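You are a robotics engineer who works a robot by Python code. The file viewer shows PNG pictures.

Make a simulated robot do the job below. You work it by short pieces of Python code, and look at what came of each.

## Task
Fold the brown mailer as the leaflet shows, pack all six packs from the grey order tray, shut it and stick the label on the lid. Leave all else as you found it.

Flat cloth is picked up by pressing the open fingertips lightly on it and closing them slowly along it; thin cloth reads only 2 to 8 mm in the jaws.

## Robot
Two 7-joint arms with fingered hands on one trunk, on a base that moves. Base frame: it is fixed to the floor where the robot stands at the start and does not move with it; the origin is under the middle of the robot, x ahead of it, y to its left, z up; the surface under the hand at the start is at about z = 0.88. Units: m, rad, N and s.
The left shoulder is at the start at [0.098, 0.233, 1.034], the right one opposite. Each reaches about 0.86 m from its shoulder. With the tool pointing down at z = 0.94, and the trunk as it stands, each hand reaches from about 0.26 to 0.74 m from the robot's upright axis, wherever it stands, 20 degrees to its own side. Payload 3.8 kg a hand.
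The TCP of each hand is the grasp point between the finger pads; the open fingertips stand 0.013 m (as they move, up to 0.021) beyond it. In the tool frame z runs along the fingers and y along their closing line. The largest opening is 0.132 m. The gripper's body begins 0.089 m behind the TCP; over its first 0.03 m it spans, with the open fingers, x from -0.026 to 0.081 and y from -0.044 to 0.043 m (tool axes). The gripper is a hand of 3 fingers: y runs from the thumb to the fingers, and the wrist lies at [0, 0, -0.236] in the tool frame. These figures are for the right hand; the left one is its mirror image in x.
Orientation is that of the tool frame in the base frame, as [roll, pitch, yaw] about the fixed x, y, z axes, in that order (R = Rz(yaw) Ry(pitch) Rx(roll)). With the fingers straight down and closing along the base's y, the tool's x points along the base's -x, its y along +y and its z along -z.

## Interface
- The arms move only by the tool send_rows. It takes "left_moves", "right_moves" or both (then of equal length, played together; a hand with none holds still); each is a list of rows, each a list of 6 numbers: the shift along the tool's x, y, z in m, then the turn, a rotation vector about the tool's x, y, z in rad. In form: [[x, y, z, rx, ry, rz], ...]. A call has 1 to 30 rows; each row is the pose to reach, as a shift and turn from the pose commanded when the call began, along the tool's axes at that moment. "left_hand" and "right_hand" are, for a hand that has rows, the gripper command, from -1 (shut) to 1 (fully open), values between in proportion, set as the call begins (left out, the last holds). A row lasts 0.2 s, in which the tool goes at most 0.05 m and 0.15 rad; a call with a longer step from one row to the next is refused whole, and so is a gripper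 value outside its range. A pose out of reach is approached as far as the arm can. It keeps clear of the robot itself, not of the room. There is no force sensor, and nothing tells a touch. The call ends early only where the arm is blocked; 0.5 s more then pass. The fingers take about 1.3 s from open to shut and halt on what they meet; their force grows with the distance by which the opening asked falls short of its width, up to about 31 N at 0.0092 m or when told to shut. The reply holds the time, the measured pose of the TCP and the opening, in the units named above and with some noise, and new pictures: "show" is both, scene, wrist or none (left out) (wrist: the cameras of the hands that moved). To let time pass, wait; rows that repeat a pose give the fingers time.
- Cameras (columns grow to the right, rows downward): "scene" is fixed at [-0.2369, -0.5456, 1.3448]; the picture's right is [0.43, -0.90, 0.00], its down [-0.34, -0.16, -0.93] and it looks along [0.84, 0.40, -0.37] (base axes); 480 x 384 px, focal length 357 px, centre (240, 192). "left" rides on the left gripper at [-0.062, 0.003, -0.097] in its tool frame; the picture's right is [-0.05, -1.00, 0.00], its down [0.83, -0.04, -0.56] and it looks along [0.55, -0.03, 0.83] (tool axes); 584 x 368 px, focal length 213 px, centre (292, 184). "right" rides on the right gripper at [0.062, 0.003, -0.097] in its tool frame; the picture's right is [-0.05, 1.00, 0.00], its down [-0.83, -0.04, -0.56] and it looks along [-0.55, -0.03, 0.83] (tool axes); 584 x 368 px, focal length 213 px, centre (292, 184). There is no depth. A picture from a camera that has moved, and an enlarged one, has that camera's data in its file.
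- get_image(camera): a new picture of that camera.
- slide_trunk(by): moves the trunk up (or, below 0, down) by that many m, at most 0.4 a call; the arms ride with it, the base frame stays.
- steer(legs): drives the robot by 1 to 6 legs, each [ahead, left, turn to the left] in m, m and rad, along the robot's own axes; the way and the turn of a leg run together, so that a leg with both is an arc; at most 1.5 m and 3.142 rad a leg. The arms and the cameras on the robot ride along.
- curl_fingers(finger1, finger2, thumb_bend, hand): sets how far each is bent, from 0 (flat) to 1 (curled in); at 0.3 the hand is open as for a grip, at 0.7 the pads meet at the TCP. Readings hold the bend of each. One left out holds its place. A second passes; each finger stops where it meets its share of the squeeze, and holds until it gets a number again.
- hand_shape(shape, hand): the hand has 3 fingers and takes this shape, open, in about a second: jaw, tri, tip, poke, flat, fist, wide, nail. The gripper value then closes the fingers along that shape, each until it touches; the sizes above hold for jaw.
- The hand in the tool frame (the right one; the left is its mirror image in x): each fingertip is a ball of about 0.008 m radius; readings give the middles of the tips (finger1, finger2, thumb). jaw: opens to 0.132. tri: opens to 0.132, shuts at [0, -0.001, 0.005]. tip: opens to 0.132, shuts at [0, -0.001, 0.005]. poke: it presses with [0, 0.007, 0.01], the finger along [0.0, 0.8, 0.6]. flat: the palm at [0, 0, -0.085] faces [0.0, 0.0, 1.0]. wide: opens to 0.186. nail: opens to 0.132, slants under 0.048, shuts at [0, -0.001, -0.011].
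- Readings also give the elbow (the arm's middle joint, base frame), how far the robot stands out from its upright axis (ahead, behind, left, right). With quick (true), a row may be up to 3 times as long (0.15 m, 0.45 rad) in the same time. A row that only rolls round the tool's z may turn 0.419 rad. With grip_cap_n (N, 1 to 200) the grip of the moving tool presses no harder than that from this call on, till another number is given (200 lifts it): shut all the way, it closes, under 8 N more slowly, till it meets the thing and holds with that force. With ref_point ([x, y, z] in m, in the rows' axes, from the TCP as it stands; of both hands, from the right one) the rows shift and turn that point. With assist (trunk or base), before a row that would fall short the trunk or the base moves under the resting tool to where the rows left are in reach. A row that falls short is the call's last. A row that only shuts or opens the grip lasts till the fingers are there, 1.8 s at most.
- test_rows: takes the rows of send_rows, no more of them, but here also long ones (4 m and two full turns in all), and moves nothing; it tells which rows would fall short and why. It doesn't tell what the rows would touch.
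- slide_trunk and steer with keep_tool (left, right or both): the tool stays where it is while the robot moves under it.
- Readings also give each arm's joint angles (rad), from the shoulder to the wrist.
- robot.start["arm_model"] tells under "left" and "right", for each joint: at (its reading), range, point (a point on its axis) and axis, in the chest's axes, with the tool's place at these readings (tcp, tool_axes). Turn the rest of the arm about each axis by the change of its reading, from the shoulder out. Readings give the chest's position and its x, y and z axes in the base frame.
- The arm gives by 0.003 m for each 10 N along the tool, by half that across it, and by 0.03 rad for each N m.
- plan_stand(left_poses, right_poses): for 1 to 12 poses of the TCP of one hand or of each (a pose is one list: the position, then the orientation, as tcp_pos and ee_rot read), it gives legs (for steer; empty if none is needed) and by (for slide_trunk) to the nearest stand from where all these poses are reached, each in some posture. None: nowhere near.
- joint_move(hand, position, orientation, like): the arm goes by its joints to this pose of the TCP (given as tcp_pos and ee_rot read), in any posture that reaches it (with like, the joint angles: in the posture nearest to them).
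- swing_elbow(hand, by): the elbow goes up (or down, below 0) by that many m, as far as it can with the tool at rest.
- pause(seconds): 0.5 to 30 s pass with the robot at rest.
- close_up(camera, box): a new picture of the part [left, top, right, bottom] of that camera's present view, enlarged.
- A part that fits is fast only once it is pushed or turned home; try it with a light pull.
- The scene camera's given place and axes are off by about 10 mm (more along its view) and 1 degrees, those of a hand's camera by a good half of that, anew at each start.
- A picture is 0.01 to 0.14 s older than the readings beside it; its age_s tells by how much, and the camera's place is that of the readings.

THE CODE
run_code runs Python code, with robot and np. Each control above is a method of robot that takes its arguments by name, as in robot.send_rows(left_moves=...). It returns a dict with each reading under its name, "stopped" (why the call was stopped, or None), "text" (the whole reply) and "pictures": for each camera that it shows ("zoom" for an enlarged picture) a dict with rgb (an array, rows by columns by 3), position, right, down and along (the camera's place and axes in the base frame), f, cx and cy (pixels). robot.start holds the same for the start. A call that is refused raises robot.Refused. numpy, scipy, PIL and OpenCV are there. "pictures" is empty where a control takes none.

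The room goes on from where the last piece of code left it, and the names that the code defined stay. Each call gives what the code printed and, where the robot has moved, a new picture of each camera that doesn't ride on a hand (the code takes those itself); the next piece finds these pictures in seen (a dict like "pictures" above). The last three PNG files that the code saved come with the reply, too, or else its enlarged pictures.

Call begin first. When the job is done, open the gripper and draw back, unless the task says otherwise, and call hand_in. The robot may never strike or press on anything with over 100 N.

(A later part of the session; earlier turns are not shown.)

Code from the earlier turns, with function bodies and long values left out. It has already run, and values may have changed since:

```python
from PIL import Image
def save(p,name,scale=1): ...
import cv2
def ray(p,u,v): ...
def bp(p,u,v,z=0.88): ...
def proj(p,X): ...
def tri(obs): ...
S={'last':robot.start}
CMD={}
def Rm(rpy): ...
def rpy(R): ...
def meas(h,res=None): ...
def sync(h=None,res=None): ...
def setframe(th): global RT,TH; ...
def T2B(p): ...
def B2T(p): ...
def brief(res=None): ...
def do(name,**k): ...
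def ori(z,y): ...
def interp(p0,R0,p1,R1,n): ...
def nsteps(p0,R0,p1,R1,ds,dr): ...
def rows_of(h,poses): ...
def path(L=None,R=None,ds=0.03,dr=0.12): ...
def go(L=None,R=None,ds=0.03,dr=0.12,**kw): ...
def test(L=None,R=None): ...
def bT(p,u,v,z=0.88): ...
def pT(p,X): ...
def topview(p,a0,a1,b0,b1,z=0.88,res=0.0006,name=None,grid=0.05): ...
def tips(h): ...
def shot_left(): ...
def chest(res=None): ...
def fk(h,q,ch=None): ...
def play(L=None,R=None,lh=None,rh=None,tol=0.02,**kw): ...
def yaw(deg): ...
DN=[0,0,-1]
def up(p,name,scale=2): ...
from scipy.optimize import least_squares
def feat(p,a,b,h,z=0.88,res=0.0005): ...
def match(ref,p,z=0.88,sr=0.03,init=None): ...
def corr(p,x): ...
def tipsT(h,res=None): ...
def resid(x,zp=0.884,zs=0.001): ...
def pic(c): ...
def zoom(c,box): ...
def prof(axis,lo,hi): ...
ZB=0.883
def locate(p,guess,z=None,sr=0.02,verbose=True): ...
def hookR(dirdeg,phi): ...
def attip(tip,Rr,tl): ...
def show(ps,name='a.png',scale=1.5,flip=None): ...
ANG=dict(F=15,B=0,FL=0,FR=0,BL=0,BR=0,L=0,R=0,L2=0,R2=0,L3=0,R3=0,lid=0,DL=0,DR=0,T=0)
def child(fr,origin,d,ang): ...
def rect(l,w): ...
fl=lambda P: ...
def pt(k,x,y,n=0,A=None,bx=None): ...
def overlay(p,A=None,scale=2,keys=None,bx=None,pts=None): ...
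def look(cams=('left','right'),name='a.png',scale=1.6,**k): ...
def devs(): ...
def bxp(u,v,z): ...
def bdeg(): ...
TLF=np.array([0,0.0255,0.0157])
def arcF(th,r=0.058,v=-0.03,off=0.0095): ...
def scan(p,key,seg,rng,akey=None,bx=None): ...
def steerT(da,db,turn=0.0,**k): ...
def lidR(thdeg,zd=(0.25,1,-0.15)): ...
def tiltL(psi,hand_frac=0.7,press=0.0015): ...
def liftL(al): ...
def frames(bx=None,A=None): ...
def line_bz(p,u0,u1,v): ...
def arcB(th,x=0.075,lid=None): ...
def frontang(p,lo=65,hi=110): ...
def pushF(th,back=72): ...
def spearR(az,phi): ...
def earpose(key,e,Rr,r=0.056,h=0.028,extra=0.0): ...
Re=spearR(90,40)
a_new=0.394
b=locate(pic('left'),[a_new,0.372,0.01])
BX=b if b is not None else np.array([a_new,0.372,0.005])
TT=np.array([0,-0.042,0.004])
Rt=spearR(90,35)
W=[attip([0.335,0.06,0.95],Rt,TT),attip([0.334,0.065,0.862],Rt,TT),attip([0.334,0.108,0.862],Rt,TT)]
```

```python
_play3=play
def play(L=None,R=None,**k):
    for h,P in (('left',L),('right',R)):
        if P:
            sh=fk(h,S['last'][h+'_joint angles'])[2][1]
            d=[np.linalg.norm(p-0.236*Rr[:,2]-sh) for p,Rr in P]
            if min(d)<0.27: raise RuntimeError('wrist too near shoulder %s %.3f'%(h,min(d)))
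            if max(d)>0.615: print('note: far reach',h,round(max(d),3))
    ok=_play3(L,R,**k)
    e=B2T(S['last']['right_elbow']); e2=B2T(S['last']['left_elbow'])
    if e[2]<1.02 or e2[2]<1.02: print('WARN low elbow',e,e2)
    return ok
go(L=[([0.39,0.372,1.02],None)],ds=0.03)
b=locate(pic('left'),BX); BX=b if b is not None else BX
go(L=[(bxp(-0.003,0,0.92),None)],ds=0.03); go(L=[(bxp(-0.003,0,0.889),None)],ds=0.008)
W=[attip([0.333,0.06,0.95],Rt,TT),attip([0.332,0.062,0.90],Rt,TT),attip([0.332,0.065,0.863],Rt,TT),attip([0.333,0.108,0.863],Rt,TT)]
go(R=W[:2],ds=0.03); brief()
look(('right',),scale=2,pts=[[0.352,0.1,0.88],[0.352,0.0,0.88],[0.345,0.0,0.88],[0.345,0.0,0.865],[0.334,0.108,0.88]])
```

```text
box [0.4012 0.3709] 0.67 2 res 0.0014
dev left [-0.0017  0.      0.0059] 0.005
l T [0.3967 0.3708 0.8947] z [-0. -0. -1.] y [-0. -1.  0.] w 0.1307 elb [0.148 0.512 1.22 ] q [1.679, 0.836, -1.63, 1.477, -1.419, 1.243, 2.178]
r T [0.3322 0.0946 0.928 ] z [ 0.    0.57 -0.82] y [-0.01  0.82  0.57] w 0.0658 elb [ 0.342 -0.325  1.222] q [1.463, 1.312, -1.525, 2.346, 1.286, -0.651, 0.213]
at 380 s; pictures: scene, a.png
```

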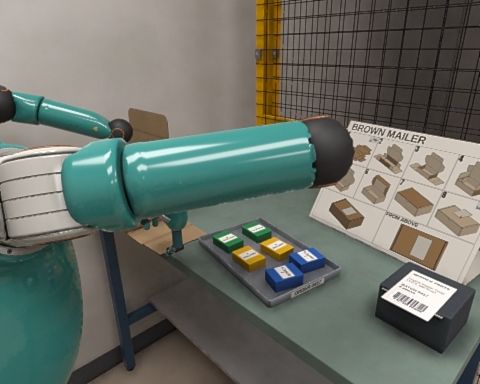

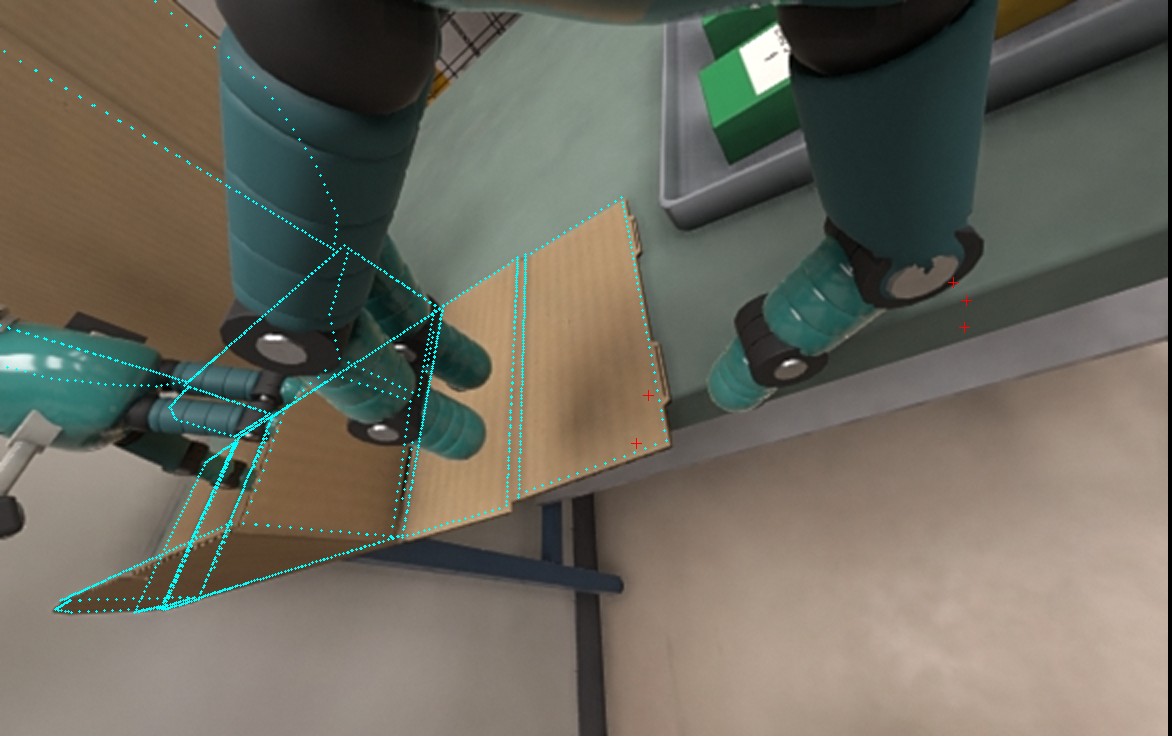

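```python
def sidept(side,th,r,u,off=0.0095):
    sg=1 if side=='L' else -1; t=np.radians(th)
    return bxp(u,sg*(0.125+r*np.cos(t)+off*np.sin(t)),ZB-0.0015+r*np.sin(t)-off*np.cos(t))
go(R=W[2:],ds=0.015); print(*devs())
u0=0.334-BX[0]-0.003
go(R=[attip(sidept('R',t,0.138,u0),Rt,TT) for t in (0,4,8,12)],ds=0.012); print(*devs())
a=overlay(pic('right'),{'R':12},1.3)
go(R=[attip(sidept('R',t,0.135,u),Rt,TT) for t,u in ((15,-0.04),(20,-0.02),(25,-0.01),(30,-0.01),(35,-0.01),(40,-0.01),(45,-0.01),(50,-0.01),(55,-0.01),(60,-0.01),(65,-0.01))],ds=0.015); print(*devs())
b=overlay(pic('right'),{'R':62,'R2':3,'R3':3},1.3); show([a,b],'a.png',1); brief()
```

```text
dL [-0.0013  0.0004  0.0059] dR [-0.0002 -0.0004  0.0019]
dL [-0.0013 -0.0002  0.0061] dR [ 0.0005 -0.0005  0.0021]
dL [-0.0013 -0.      0.0061] dR [-0.0005 -0.002   0.0025]
l T [0.3969 0.3708 0.8951] z [ 0.  0. -1.] y [-0. -1. -0.] w 0.1318 elb [0.147 0.509 1.222] q [1.682, 0.838, -1.63, 1.48, -1.421, 1.244, 2.18]
r T [0.3927 0.2102 1.0297] z [ 0.    0.57 -0.82] y [-0.01  0.82  0.57] w 0.0657 elb [ 0.377 -0.22   1.255] q [1.716, 1.021, -1.389, 1.95, 1.684, -0.846, 0.065]
at 386 s; pictures: scene, a.png
```

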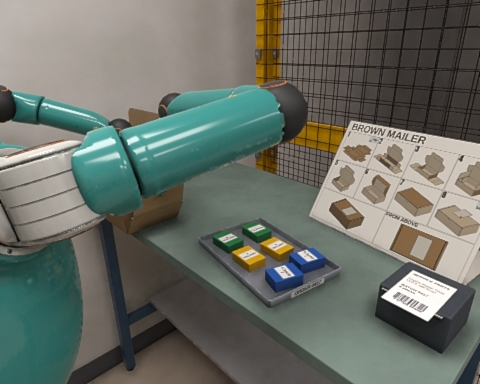

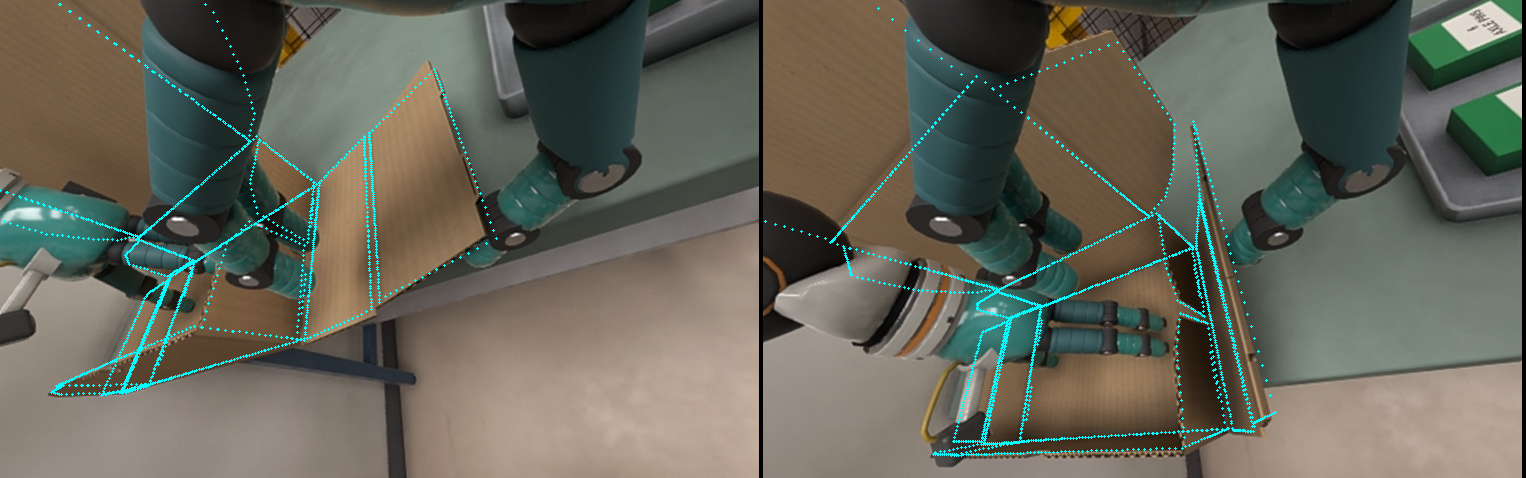

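```python
go(R=[attip(sidept('R',t,0.135,-0.01),Rt,TT) for t in (58,50,42,34,26,20)],ds=0.02)
go(R=[attip(sidept('R',20,0.19,-0.01),Rt,TT)],ds=0.02)
go(R=[([0.42,0.02,1.06],ori([0,0.3,-1],yaw(90)))],ds=0.03)
go(L=[(bxp(-0.003,0,0.93),None),(bxp(-0.02,0,1.01),None)],ds=0.03,lh=-0.3)
b=locate(pic('left'),BX); BX=b if b is not None else BX
go(L=[(bxp(-0.06,0,1.01),ori(DN,yaw(225))),(bxp(-0.084,0,1.0),ori(DN,yaw(180+bdeg())))],ds=0.03)
ANG.update(R=28); look(('left','right'),scale=1.3); brief()
```

```text
few slots [[-0.042   0.1187]] [[0.3582 0.4895]]
l T [0.315  0.3688 1.0001] z [ 0.  0. -1.] y [-1.   -0.01 -0.  ] w 0.0464 elb [0.082 0.555 1.27 ] q [1.758, 1.108, -1.45, 1.876, -1.37, 1.44, 0.791]
r T [0.4197 0.0179 1.0618] z [ 0.    0.29 -0.96] y [-0.    0.96  0.29] w 0.0659 elb [ 0.318 -0.331  1.29 ] q [1.772, 1.422, -1.37, 2.035, 1.946, -1.253, -0.251]
at 395 s; pictures: scene, a.png
```

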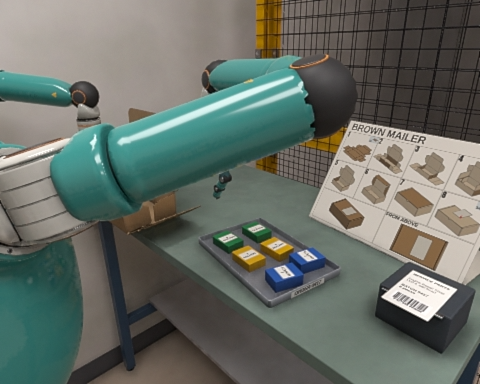

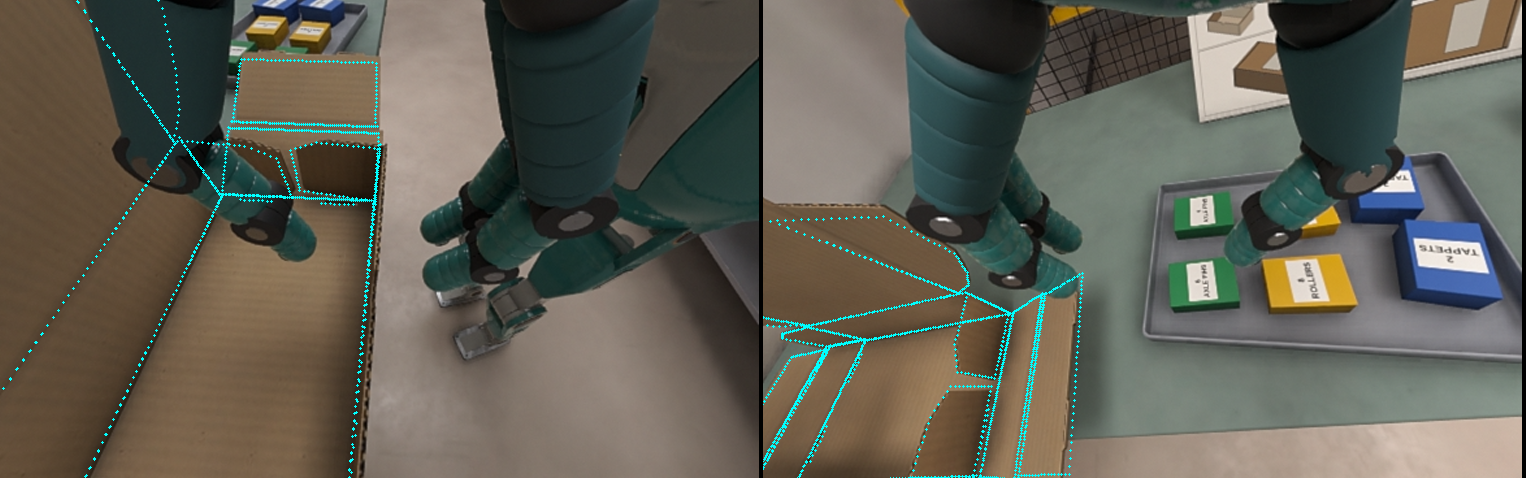

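```python
ANG.update(R=30,F=82)
go(L=(bxp(-0.0855,0,0.938),None),ds=0.02)
play(L=[CMD['left']]*6,lh=-1); print(S['last']['left_width'])
go(L=([0.399-0.0855,0.262,0.938],ori(DN,yaw(180))),ds=0.012,dr=0.03)
play(L=[CMD['left']]*4,lh=-0.3)
go(L=[([0.315,0.262,1.0],None),([0.34,0.30,1.04],ori(DN,yaw(225))),([0.37,0.30,1.04],ori(DN,yaw(270)))],ds=0.03)
play(L=[CMD['left']]*4,lh=1)
b=locate(pic('left'),[0.399,0.262,0]); BX=b if b is not None else np.array([0.399,0.262,0])
ANG.update(B=88,lid=2)
look(('left','right'),scale=1.6); brief()
```

```text
0.0012
box [0.3955 0.2652] 0.54 2 res 0.0002
l T [0.3675 0.3009 1.0392] z [ 0. -0. -1.] y [-0. -1.  0.] w 0.132 elb [0.139 0.492 1.302] q [1.948, 0.874, -1.539, 1.648, -1.236, 1.44, 2.36]
r T [0.4197 0.0179 1.0618] z [ 0.    0.29 -0.96] y [-0.    0.96  0.29] w 0.0659 elb [ 0.321 -0.329  1.29 ] q [1.772, 1.422, -1.37, 2.035, 1.946, -1.253, -0.251]
at 410 s; pictures: scene, a.png
```

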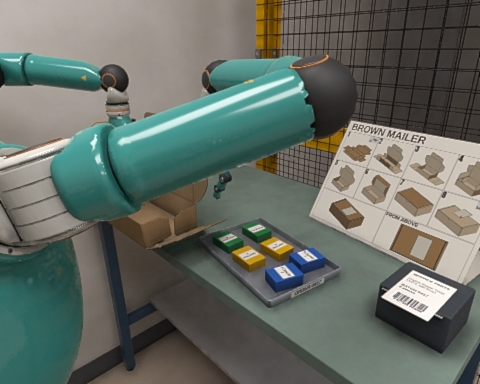

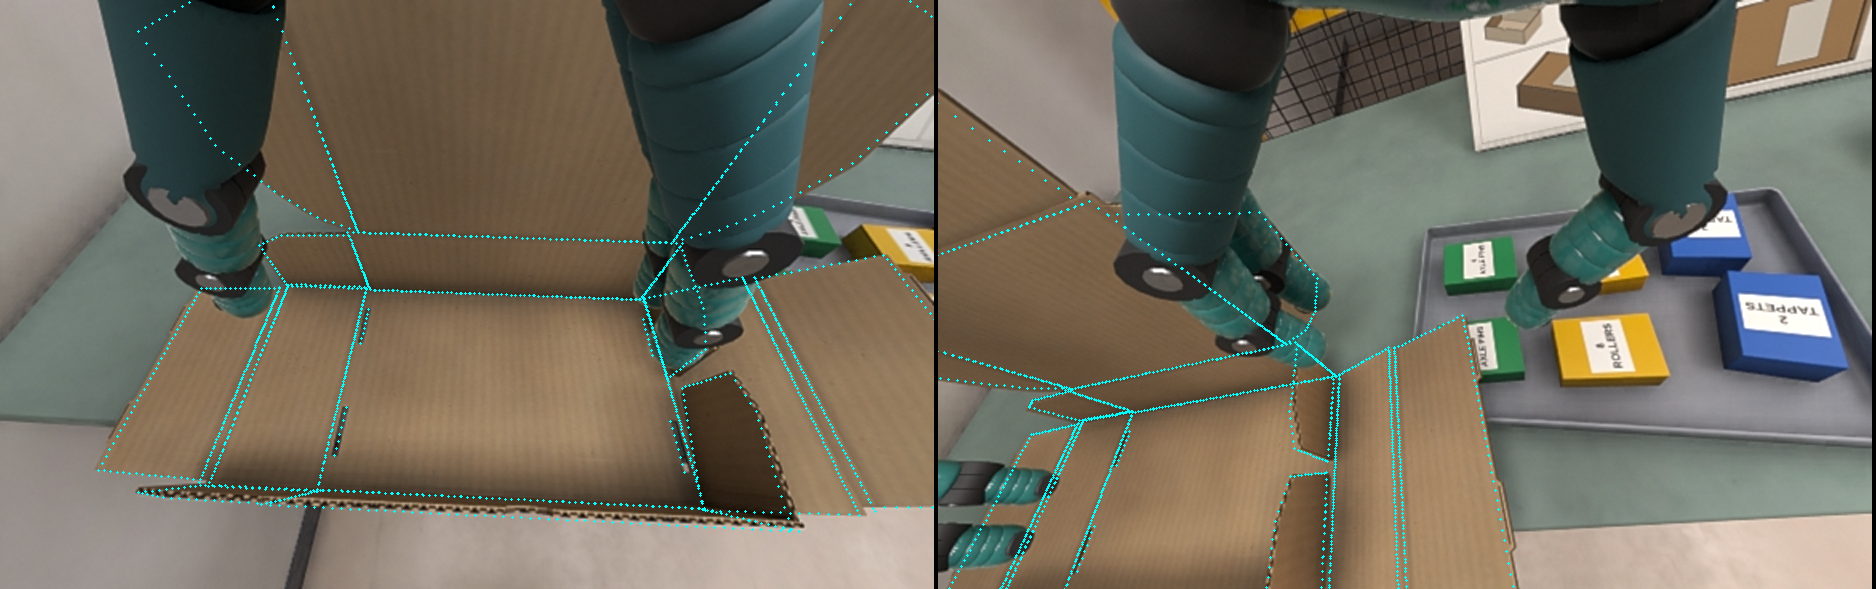

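```python
steerT(0.04,-0.008,np.radians(-14.8),keep_tool='both'); brief()
Rle=spearR(270,18)
WF=[(earpose('FL',-14,Rle)[0]+[0,0,0.09],Rle),earpose('FL',-14,Rle)]
print(test(L=WF+[earpose('FL',60,Rle),earpose('FL',128,Rle),attip(bxp(0.118,0.216,0.912),Rle,TLF)]))
```

```text
robot T [-0.0031  0.0495] heading 4.7
l T [0.3679 0.3003 1.0393] z [ 0. -0. -1.] y [-0. -1.  0.] w 0.132 elb [0.184 0.528 1.315] q [1.936, 1.346, -1.595, 2.072, -1.248, 1.403, 2.553]
r T [0.4195 0.019  1.0638] z [ 0.    0.28 -0.96] y [0.   0.96 0.28] w 0.0659 elb [ 0.324 -0.33   1.293] q [1.843, 1.051, -1.368, 1.916, 1.932, -1.251, -0.243]
every row is in reach
left fingertips at the last pose, as now bent (base frame): [[0.619, 0.244, 0.937], [0.642, 0.236, 0.938], [0.677, 0.374, 0.893]]
at 412 s; pictures: scene
```

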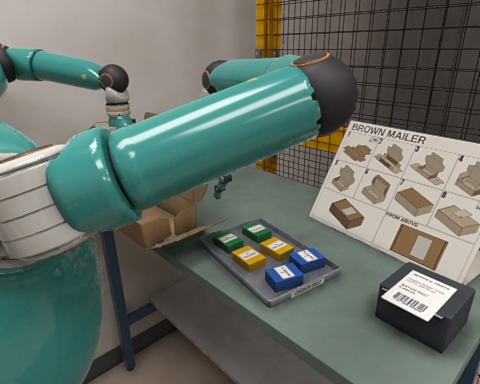

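```python
go(L=[([0.33,0.40,1.04],spearR(270,10))],ds=0.03); brief()
do('hand_shape',shape='flat',hand='left'); do('pause',seconds=1); print(tips('left'))
Rr_=ori(DN,yaw(90+bdeg()))
go(R=[([0.385,0.12,1.06],Rr_),(bxp(-0.005,-0.022,1.02),Rr_)],ds=0.03,rh=1)
b=locate(pic('right'),BX); BX=b if b is not None else BX
go(R=[(bxp(-0.002,-0.022,0.92),None)],ds=0.03); go(R=[(bxp(-0.002,-0.022,0.8895),None)],ds=0.008)
go(L=WF[0],ds=0.02); brief()
look(('left','right'),scale=1.3)
```

```text
l T [0.3325 0.4019 1.0403] z [ 0.01 -0.18 -0.98] y [ 0.01 -0.98  0.18] w 0.132 elb [0.068 0.582 1.298] q [1.805, 1.735, -1.569, 2.07, -1.131, 1.36, 2.15]
r T [0.4196 0.0186 1.0638] z [ 0.    0.28 -0.96] y [0.   0.96 0.28] w 0.0659 elb [ 0.324 -0.334  1.291] q [1.843, 1.052, -1.368, 1.916, 1.932, -1.25, -0.243]
[[-0.0125  0.0238  0.016 ]
 [ 0.012   0.0245  0.0169]
 [ 0.0002  0.0213  0.0017]]
few slots [[-0.042   0.1187]] [[0.352  0.3835]]
dev right [-0.0015  0.0003  0.0043] 0.008
l T [0.2769 0.463  1.0023] z [ 0.01 -0.3  -0.95] y [ 0.01 -0.95  0.3 ] w 0.0 elb [-0.011  0.591  1.288] q [1.656, 1.983, -1.641, 2.066, -1.038, 1.258, 1.792]
r T [0.3923 0.2432 0.894 ] z [ 0.  0. -1.] y [-0.01  1.    0.  ] w 0.1321 elb [ 0.341 -0.041  1.207] q [1.857, 0.079, -1.597, 1.141, 1.773, -1.281, -0.094]
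at 422 s; pictures: scene, a.png
```

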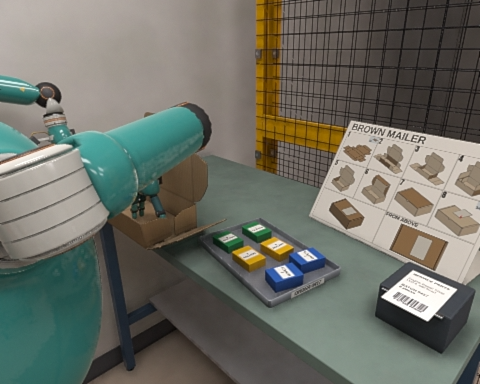

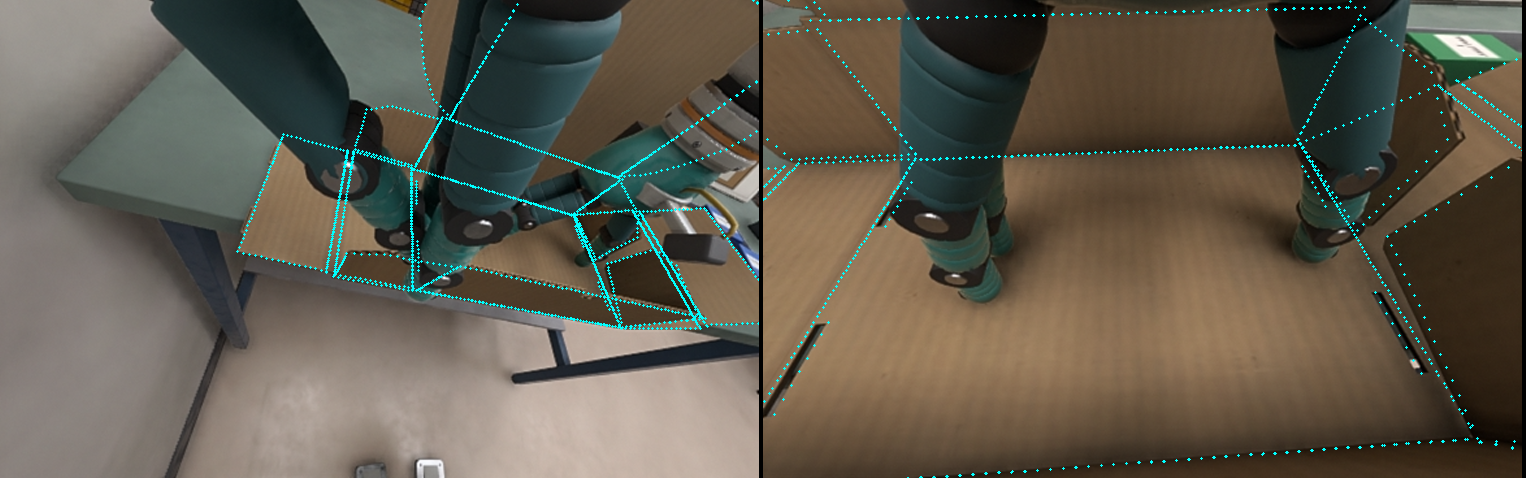

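```python
go(R=[(bxp(-0.002,-0.022,0.8885),None)],ds=0.008)
go(L=WF[1],ds=0.025)
go(L=[earpose('FL',e,Rle) for e in range(-7,64,7)],ds=0.02); print(*devs()); print(B2T(S['last']['left_elbow']))
go(L=[earpose('FL',e,Rle) for e in list(range(70,128,7))+[129]],ds=0.02); print(*devs())
b=overlay(pic('left'),{'FL':129},1.3)
go(L=[earpose('FL',e,Rle) for e in range(123,60,-7)],ds=0.02)
ANG['FL']=90
c=overlay(pic('left'),{},1.3)
show([b,c],'a.png',1); brief()
```

```text
dev right [-0.0012  0.0002  0.0049] 0.005
dL [-0.0001 -0.0022  0.0021] dR [-0.0005 -0.0002  0.0037]
[0.0878 0.5882 1.2687]
dL [ 0.0007 -0.0012  0.0006] dR [-0.0006 -0.0001  0.0037]
l T [0.3568 0.4496 0.9222] z [ 0.   -0.31 -0.95] y [ 0.01 -0.95  0.31] w 0.0 elb [0.091 0.589 1.264] q [1.552, 1.649, -1.731, 1.822, -1.059, 1.061, 1.773]
r T [0.3931 0.2432 0.8921] z [ 0.  0. -1.] y [-0.01  1.    0.  ] w 0.1311 elb [ 0.334 -0.036  1.214] q [1.855, 0.072, -1.62, 1.127, 1.794, -1.264, -0.11]
at 432 s; pictures: scene, a.png
```

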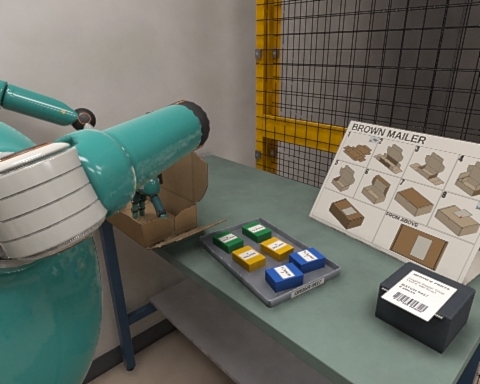

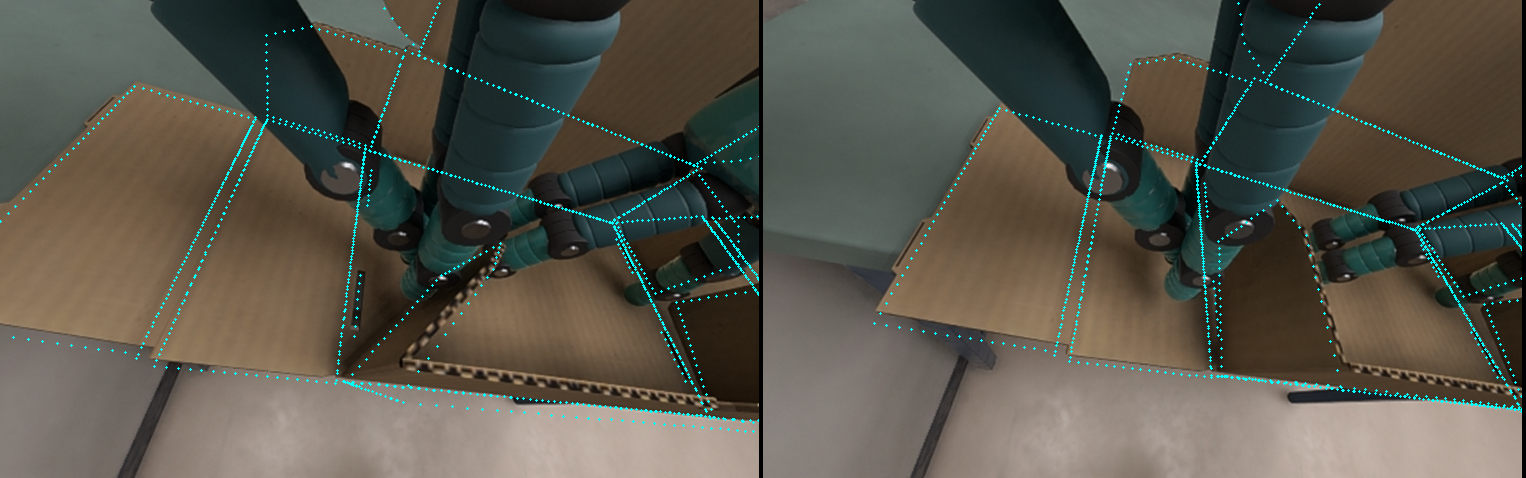

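```python
go(R=[(bxp(-0.002,-0.022,0.8865),None)],ds=0.008)
BX=BX+[0.002,0,-0.012]
W=[attip(bxp(0.0,0.219,0.912),Rle,TLF),attip(bxp(0.118,0.219,0.912),Rle,TLF),earpose('BL',-14,Rle)]
print(test(L=W+[earpose('BL',130,Rle)]))
go(L=W[0],ds=0.025); brief()
go(L=W[1:],ds=0.025); print(B2T(S['last']['left_elbow']))
go(L=[earpose('BL',e,Rle) for e in range(-7,64,7)],ds=0.02); print(*devs())
a=overlay(pic('left'),{'BL':63},1.1)
go(L=[earpose('BL',e,Rle) for e in list(range(70,128,7))+[129]],ds=0.02); print(*devs())
b=overlay(pic('left'),{'BL':129},1.1)
go(L=[earpose('BL',e,Rle) for e in range(123,60,-7)],ds=0.02)
ANG['BL']=90
c=overlay(pic('left'),{},1.1)
show([a,b,c],'a.png',1)
```

```text
dev right [-0.0007  0.0017  0.0082] 0.009
every row is in reach
left fingertips at the last pose, as now bent (base frame): [[0.511, 0.205, 0.91], [0.534, 0.197, 0.911], [0.524, 0.206, 0.924]]
l T [0.3986 0.5134 0.9201] z [-0.   -0.31 -0.95] y [ 0.01 -0.95  0.31] w 0.0 elb [0.121 0.582 1.255] q [1.567, 1.56, -1.772, 1.491, -0.934, 1.159, 1.522]
r T [0.3931 0.2445 0.8945] z [ 0.01  0.01 -1.  ] y [-0.01  1.    0.01] w 0.1315 elb [ 0.338 -0.039  1.209] q [1.873, 0.079, -1.614, 1.141, 1.789, -1.267, -0.096]
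[0.2259 0.521  1.2274]
dL [ 0.0003 -0.0006  0.0013] dR [-0.     -0.0001  0.0074]
dL [ 0.0001 -0.0007  0.0002] dR [-0.     -0.0001  0.0074]
at 443 s; pictures: scene, a.png
```

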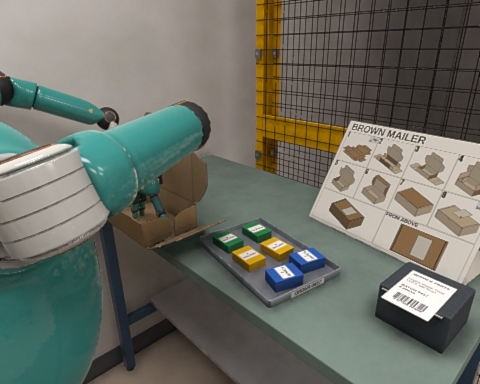

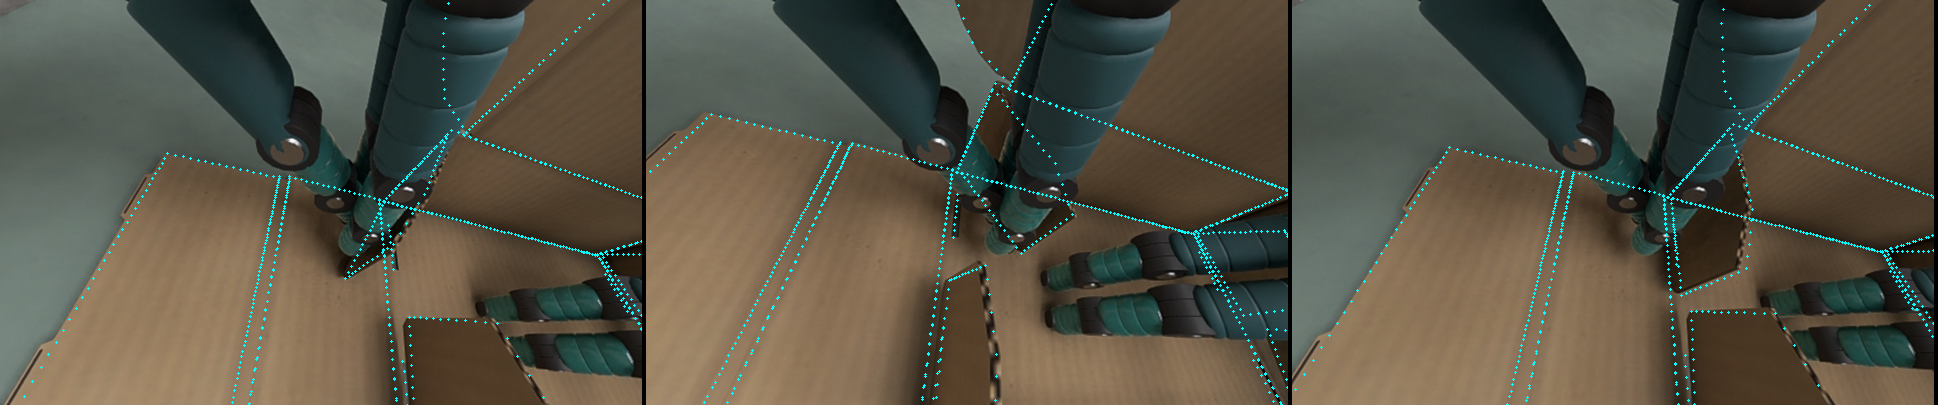

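```python
go(L=[attip(bxp(0.0,0.2,0.97),Rle,TLF)],ds=0.03)
do('hand_shape',shape='jaw',hand='left'); play(L=[CMD['left']]*5,lh=0.0); print(tips('left'))
Rtl=spearR(302,33)
W=[attip([0.34,0.51,0.96],spearR(285,25),TT),attip([0.302,0.525,0.92],Rtl,TT),attip([0.302,0.527,0.864],Rtl,TT),attip([0.335,0.527,0.864],Rtl,TT)]
print(test(L=W))
go(L=W[0],ds=0.02); brief()
if B2T(S['last']['left_elbow'])[1]<0.61:
    go(L=W[1],ds=0.02); brief()
look(('left',),scale=1.6,pts=[[0.35,0.55,0.88],[0.35,0.6,0.88],[0.335,0.527,0.88]])
```

```text
[[-0.0128  0.0406  0.0046]
 [ 0.012   0.0407  0.0049]
 [-0.0006 -0.0425  0.0042]]
every row is in reach
left fingertips at the last pose, as now bent (base frame): [[0.496, 0.311, 0.909], [0.52, 0.316, 0.909], [0.493, 0.382, 0.864]]
l T [0.3498 0.4747 0.9828] z [ 0.11 -0.41 -0.91] y [ 0.23 -0.88  0.42] w 0.066 elb [0.04  0.595 1.281] q [1.653, 1.826, -1.747, 1.822, -0.897, 1.1, 1.841]
r T [0.3938 0.2432 0.8938] z [ 0.01  0.   -1.  ] y [-0.01  1.    0.  ] w 0.1322 elb [ 0.335 -0.039  1.21 ] q [1.868, 0.075, -1.614, 1.133, 1.791, -1.267, -0.101]
l T [0.3205 0.4969 0.947 ] z [ 0.29 -0.46 -0.84] y [ 0.44 -0.71  0.54] w 0.066 elb [-0.015  0.596  1.282] q [1.525, 1.983, -1.836, 1.913, -0.745, 0.819, 1.813]
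r T [0.3937 0.2433 0.8938] z [ 0.    0.01 -1.  ] y [-0.01  1.    0.01] w 0.1321 elb [ 0.335 -0.039  1.21 ] q [1.868, 0.075, -1.614, 1.133, 1.791, -1.267, -0.103]
at 450 s; pictures: scene, a.png
```

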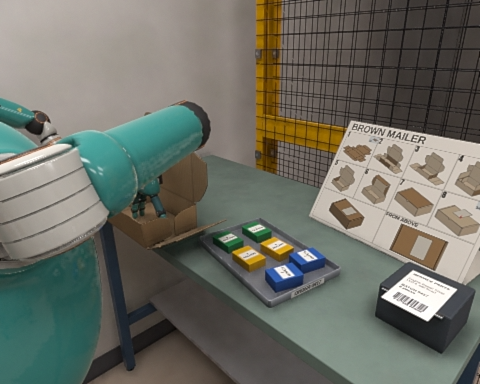

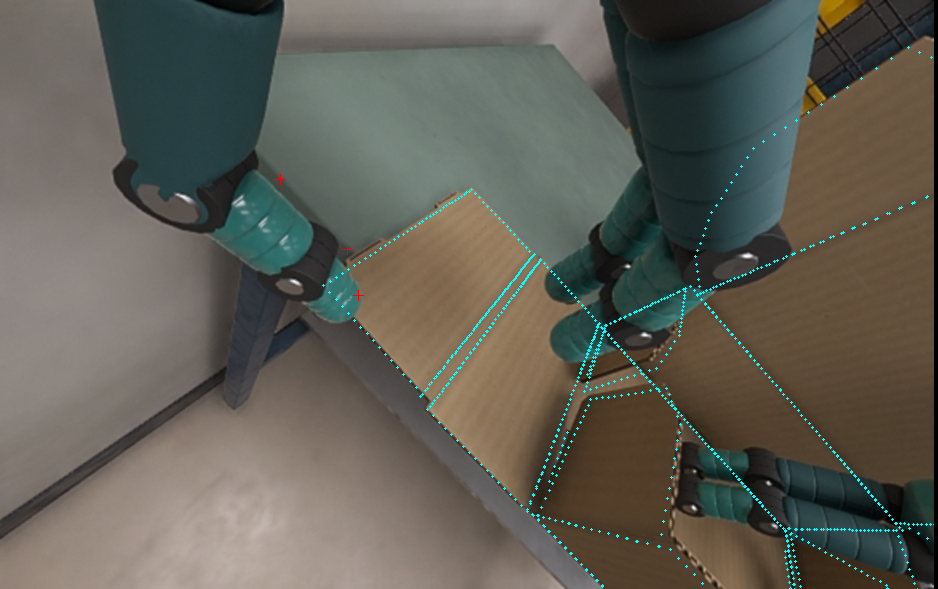

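```python
go(L=W[2:],ds=0.015); print(*devs(),B2T(S['last']['left_elbow']))
u0=0.335-BX[0]
go(L=[attip(sidept('L',t,0.137,u0),Rtl,TT) for t in (0,4,8,12)],ds=0.012); print(*devs())
a=overlay(pic('left'),{'L':13},1.3)
Rtl2=spearR(270,32)
go(L=[attip(sidept('L',t,0.135,u),Rr,TT) for t,u,Rr in ((16,-0.045,Rtl),(21,-0.03,Rtl),(26,-0.02,spearR(295,33)),(31,-0.01,spearR(288,33)),(36,-0.01,spearR(281,32)),(42,-0.01,spearR(275,32)),(48,-0.01,Rtl2),(54,-0.01,Rtl2),(60,-0.01,Rtl2))],ds=0.015); print(*devs())
b=overlay(pic('left'),{'L':57,'L2':3,'L3':3},1.3); show([a,b],'a.png',1); brief()
```

```text
WARN left elbow b 0.6011142086915107
dL [-0.0012 -0.0004 -0.0008] dR [0.0025 0.0005 0.0074] [0.0419 0.6011 1.2626]
dL [ 0.     -0.0012  0.0002] dR [0.0026 0.0005 0.0073]
dL [0.0012 0.0001 0.0002] dR [0.0028 0.0003 0.0076]
l T [0.3891 0.4326 1.0195] z [ 0.   -0.53 -0.85] y [-0.   -0.85  0.53] w 0.0669 elb [0.1   0.581 1.284] q [1.738, 1.637, -1.765, 1.62, -0.7, 1.265, 1.585]
r T [0.3965 0.2435 0.8941] z [ 0.01  0.   -1.  ] y [0.01 1.   0.  ] w 0.1319 elb [ 0.337 -0.037  1.213] q [1.862, 0.072, -1.618, 1.124, 1.791, -1.267, -0.096]
at 456 s; pictures: scene, a.png
```

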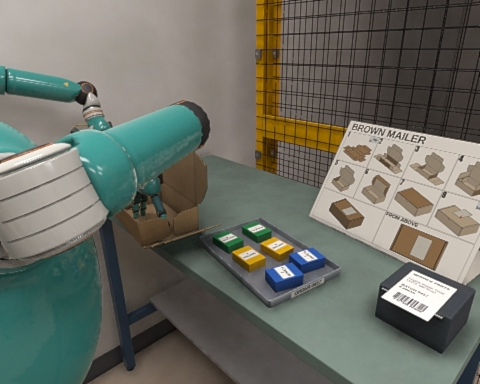

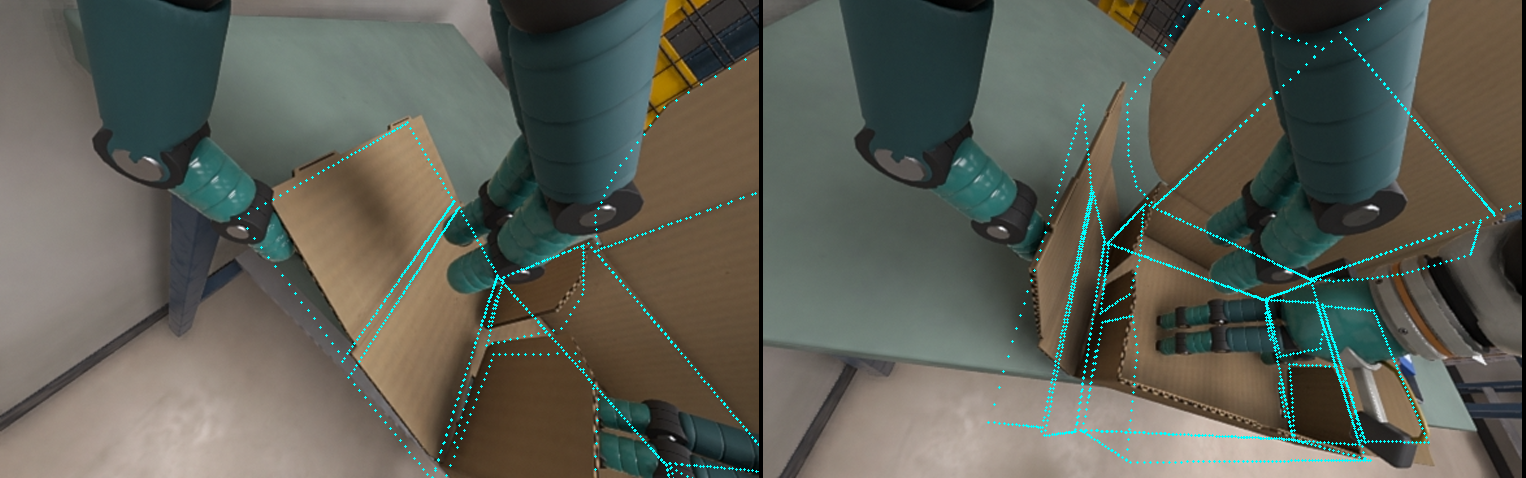

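```python
go(L=[attip(sidept('L',t,r,0.0),Rtl2,TT) for t,r in ((52,0.137),(44,0.145),(38,0.16),(40,0.18))],ds=0.015)
go(L=[([0.39,0.42,1.07],spearR(270,15))],ds=0.025); brief()
go(R=[(bxp(-0.002,-0.022,0.93),None),(bxp(-0.02,-0.0,1.03),None)],ds=0.03)
b=locate(pic('right'),[0.40,0.265,-0.17],sr=0.03)
if b is not None: BX=b
ANG.update(L=30)
look(('left','right'),scale=1.6)
```

```text
l T [0.3913 0.4179 1.07  ] z [ 0.01 -0.26 -0.97] y [ 0.   -0.97  0.26] w 0.0652 elb [0.106 0.569 1.31 ] q [1.99, 1.609, -1.765, 1.759, -0.984, 1.388, 1.941]
r T [0.3963 0.2438 0.894 ] z [ 0.01  0.01 -1.  ] y [0.   1.   0.01] w 0.1316 elb [ 0.337 -0.038  1.212] q [1.871, 0.077, -1.614, 1.134, 1.789, -1.269, -0.093]
few slots [] []
at 462 s; pictures: scene, a.png
```

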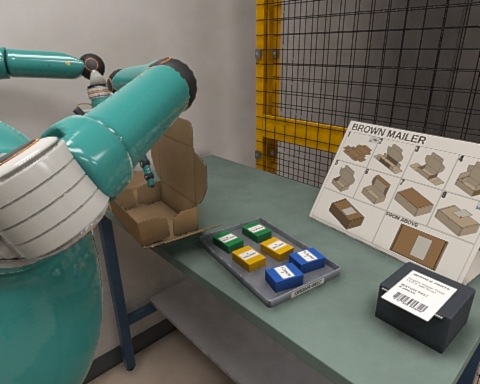

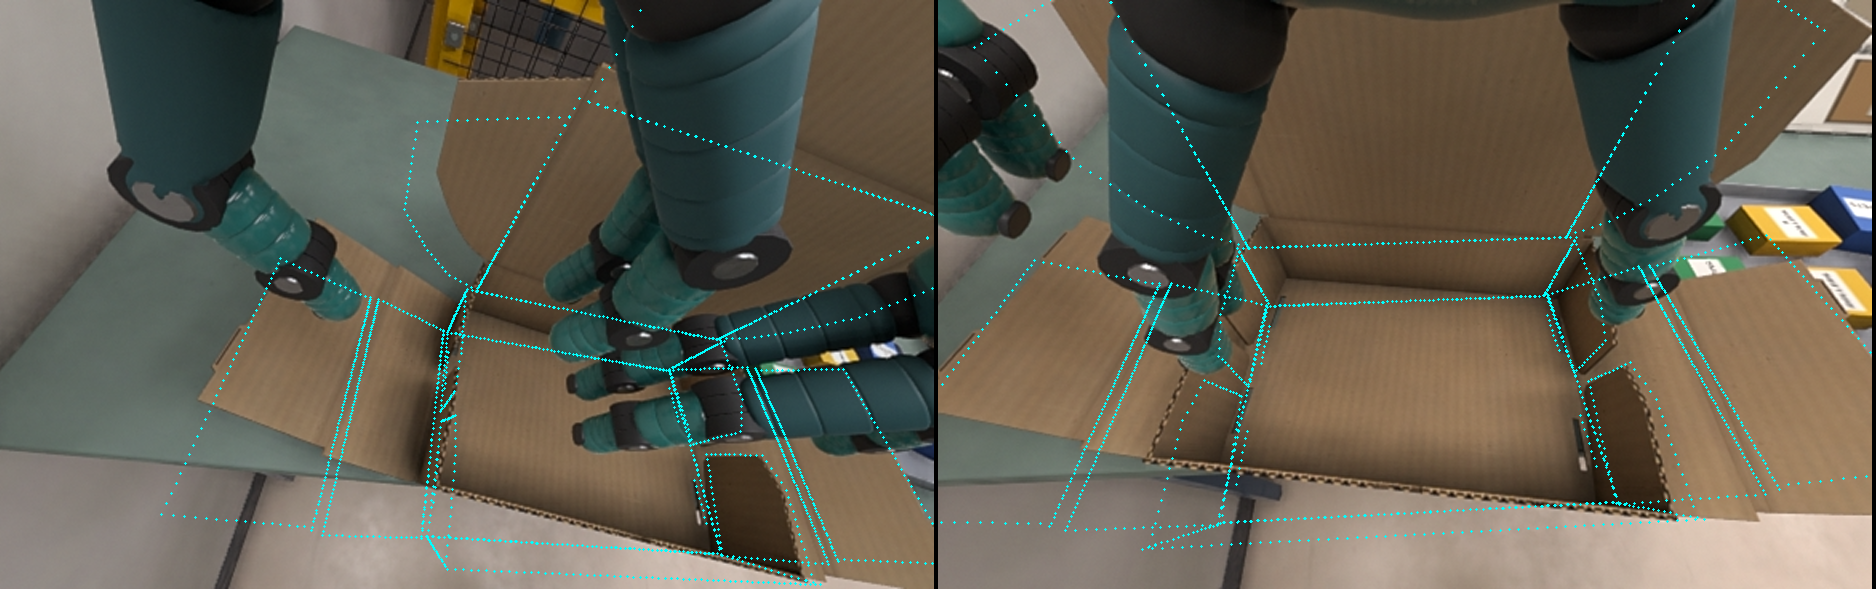

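```python
DISP=[]
def rotk(p):
    dz=p['down'][2]; rz=p['right'][2]
    if abs(rz)>abs(dz)+0.2: return 1 if rz>0 else 3
    return 2 if dz>0 else 0
def look(cams=('left','right'),name='a.png',scale=1.6,draw=True,**k):
    ps=[pic(c) if isinstance(c,str) else c for c in cams]; S['pics']=ps; DISP.clear(); ims=[];x0=0
    for p in ps:
        im=overlay(p,scale=scale,**k)['rgb'] if draw else cv2.resize(np.ascontiguousarray(p['rgb']).astype(np.uint8),None,fx=scale,fy=scale,interpolation=cv2.INTER_CUBIC)
        kk=rotk(p); H,Wd=im.shape[:2]; im=np.rot90(im,kk); DISP.append((x0,x0+im.shape[1],p,kk,scale,H,Wd)); x0+=im.shape[1]+4; ims.append(im)
    H=max(i.shape[0] for i in ims)
    Image.fromarray(np.hstack([np.pad(i,((0,H-i.shape[0]),(0,4),(0,0))) for i in ims])).save(name)
def pick(X,Y):
    for x0,x1,p,kk,sc,H,Wd in DISP:
        if x0<=X<x1:
            x=X-x0+.5;y=Y+.5
            u,v={0:(x,y),2:(Wd-x,H-y),1:(Wd-y,x),3:(y,H-x)}[kk]
            return p,u/sc,v/sc
def fit(corrs,free=(),pose=True,apply=True):
    "corrs: (panel,x,y,X,Y) with X,Y in the last shown picture"
    global BX
    obs=[(k,x,y,*pick(X,Y)) for k,x,y,X,Y in corrs]; b0=np.array(BX[:3],float)
    def un(v): return (b0+v[:3]*np.array([0.001,0.001,0.01]) if pose else b0),{k:ANG[k]+v[3+i] for i,k in enumerate(free)}
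    def rs(v):
        b,A=un(v); return np.r_[np.concatenate([(pT(p,pt(k,x,y,A=A,bx=b))-[u,w])*213/p['f'] for k,x,y,p,u,w in obs]),v*0.01]
    s=least_squares(rs,np.zeros(3+len(free)),loss='soft_l1'); b,A=un(s.x)
    print('fit',b[:2],np.degrees(b[2]).round(2),{k:round(float(v),1) for k,v in A.items()},'res',np.abs(s.fun[:2*len(obs)]).reshape(-1,2).max(1).round(1))
    if apply: BX=b; ANG.update(A)
look(S['pics'],draw=False)
fit([('base',0.0775,0.120,1286,277),('base',0.0775,-0.120,1551,297),('F',0.073,-0.1215,1146,460),('F',0.073,0.1215,1677,519),('B',0.072,0.1215,1266,216),('L3',0.071,0.074,199,399),('L',0.072,0.08,324,455),('L',0.072,-0.08,398,266),('R',0.072,-0.08,1758,520),('DL',0.064,-0.123,457,80),('lid',0.153,0.1138,604,63),('F',0.073,0.1215,803,579)],free=('F','B','lid','L','R','L2'))
look(S['pics'])
```

```text
fit [0.4115 0.2648] -8.17 {'F': 84.2, 'B': 85.9, 'lid': -0.1, 'L': 26.5, 'R': 34.8, 'L2': 7.7} res [2.7 2.4 1.  1.1 0.8 0.2 0.5 0.9 0.6 0.1 5.9 2.2]
at 462 s; pictures: a.png
```

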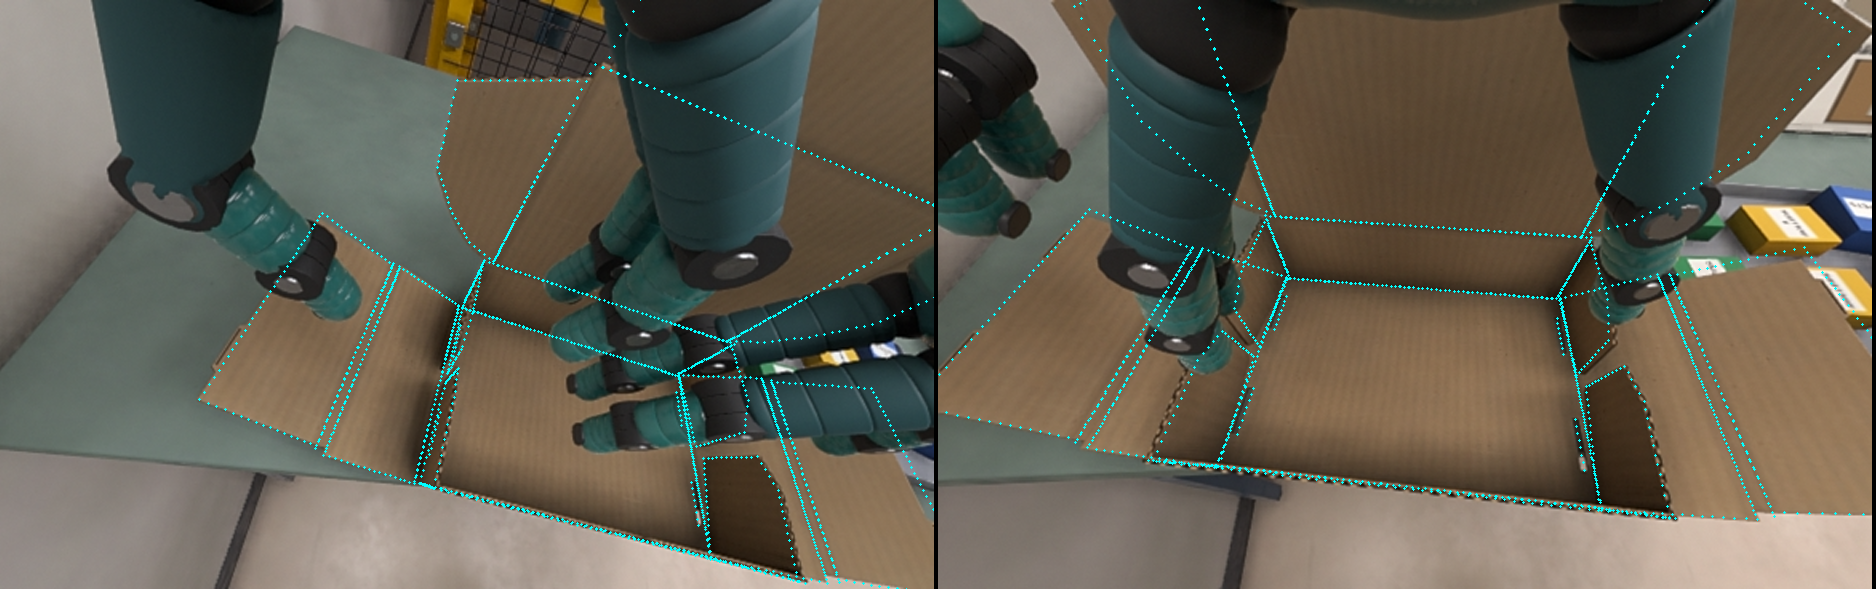

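```python
ANG.update(L=27,L2=3,L3=3,R=31,R2=2,R3=2)
go(L=[([0.40,0.45,1.08],spearR(270,15))],ds=0.025)
go(R=[(bxp(-0.06,0,1.02),ori(DN,yaw(130))),(bxp(-0.0845,0,1.0),ori(DN,yaw(180+bdeg())))],ds=0.03,rh=-0.3)
go(R=(bxp(-0.0845,0,0.938),None),ds=0.02)
play(R=[CMD['right']]*6,rh=-1); print(S['last']['right_width'])
go(R=([0.47-0.0835,0.272,0.938],ori(DN,yaw(180))),ds=0.01,dr=0.03)
play(R=[CMD['right']]*4,rh=-0.3)
go(R=[([0.386,0.272,1.0],None),([0.41,0.26,1.03],ori(DN,yaw(135))),([0.44,0.25,1.03],ori(DN,yaw(90)))],ds=0.03)
play(R=[CMD['right']]*4,rh=1)
BX=np.array([0.47,0.272,0.0]); look(); brief()
```

```text
0.0
l T [0.4019 0.4481 1.0804] z [-0.03 -0.26 -0.97] y [-0.14 -0.96  0.26] w 0.0652 elb [0.114 0.566 1.313] q [1.955, 1.569, -1.747, 1.6, -0.958, 1.484, 1.696]
r T [0.4387 0.2503 1.0292] z [-0.  0. -1.] y [-0.  1.  0.] w 0.1312 elb [ 0.319 -0.025  1.264] q [2.021, 0.075, -1.443, 0.852, 1.89, -1.539, -0.314]
at 481 s; pictures: scene, a.png
```

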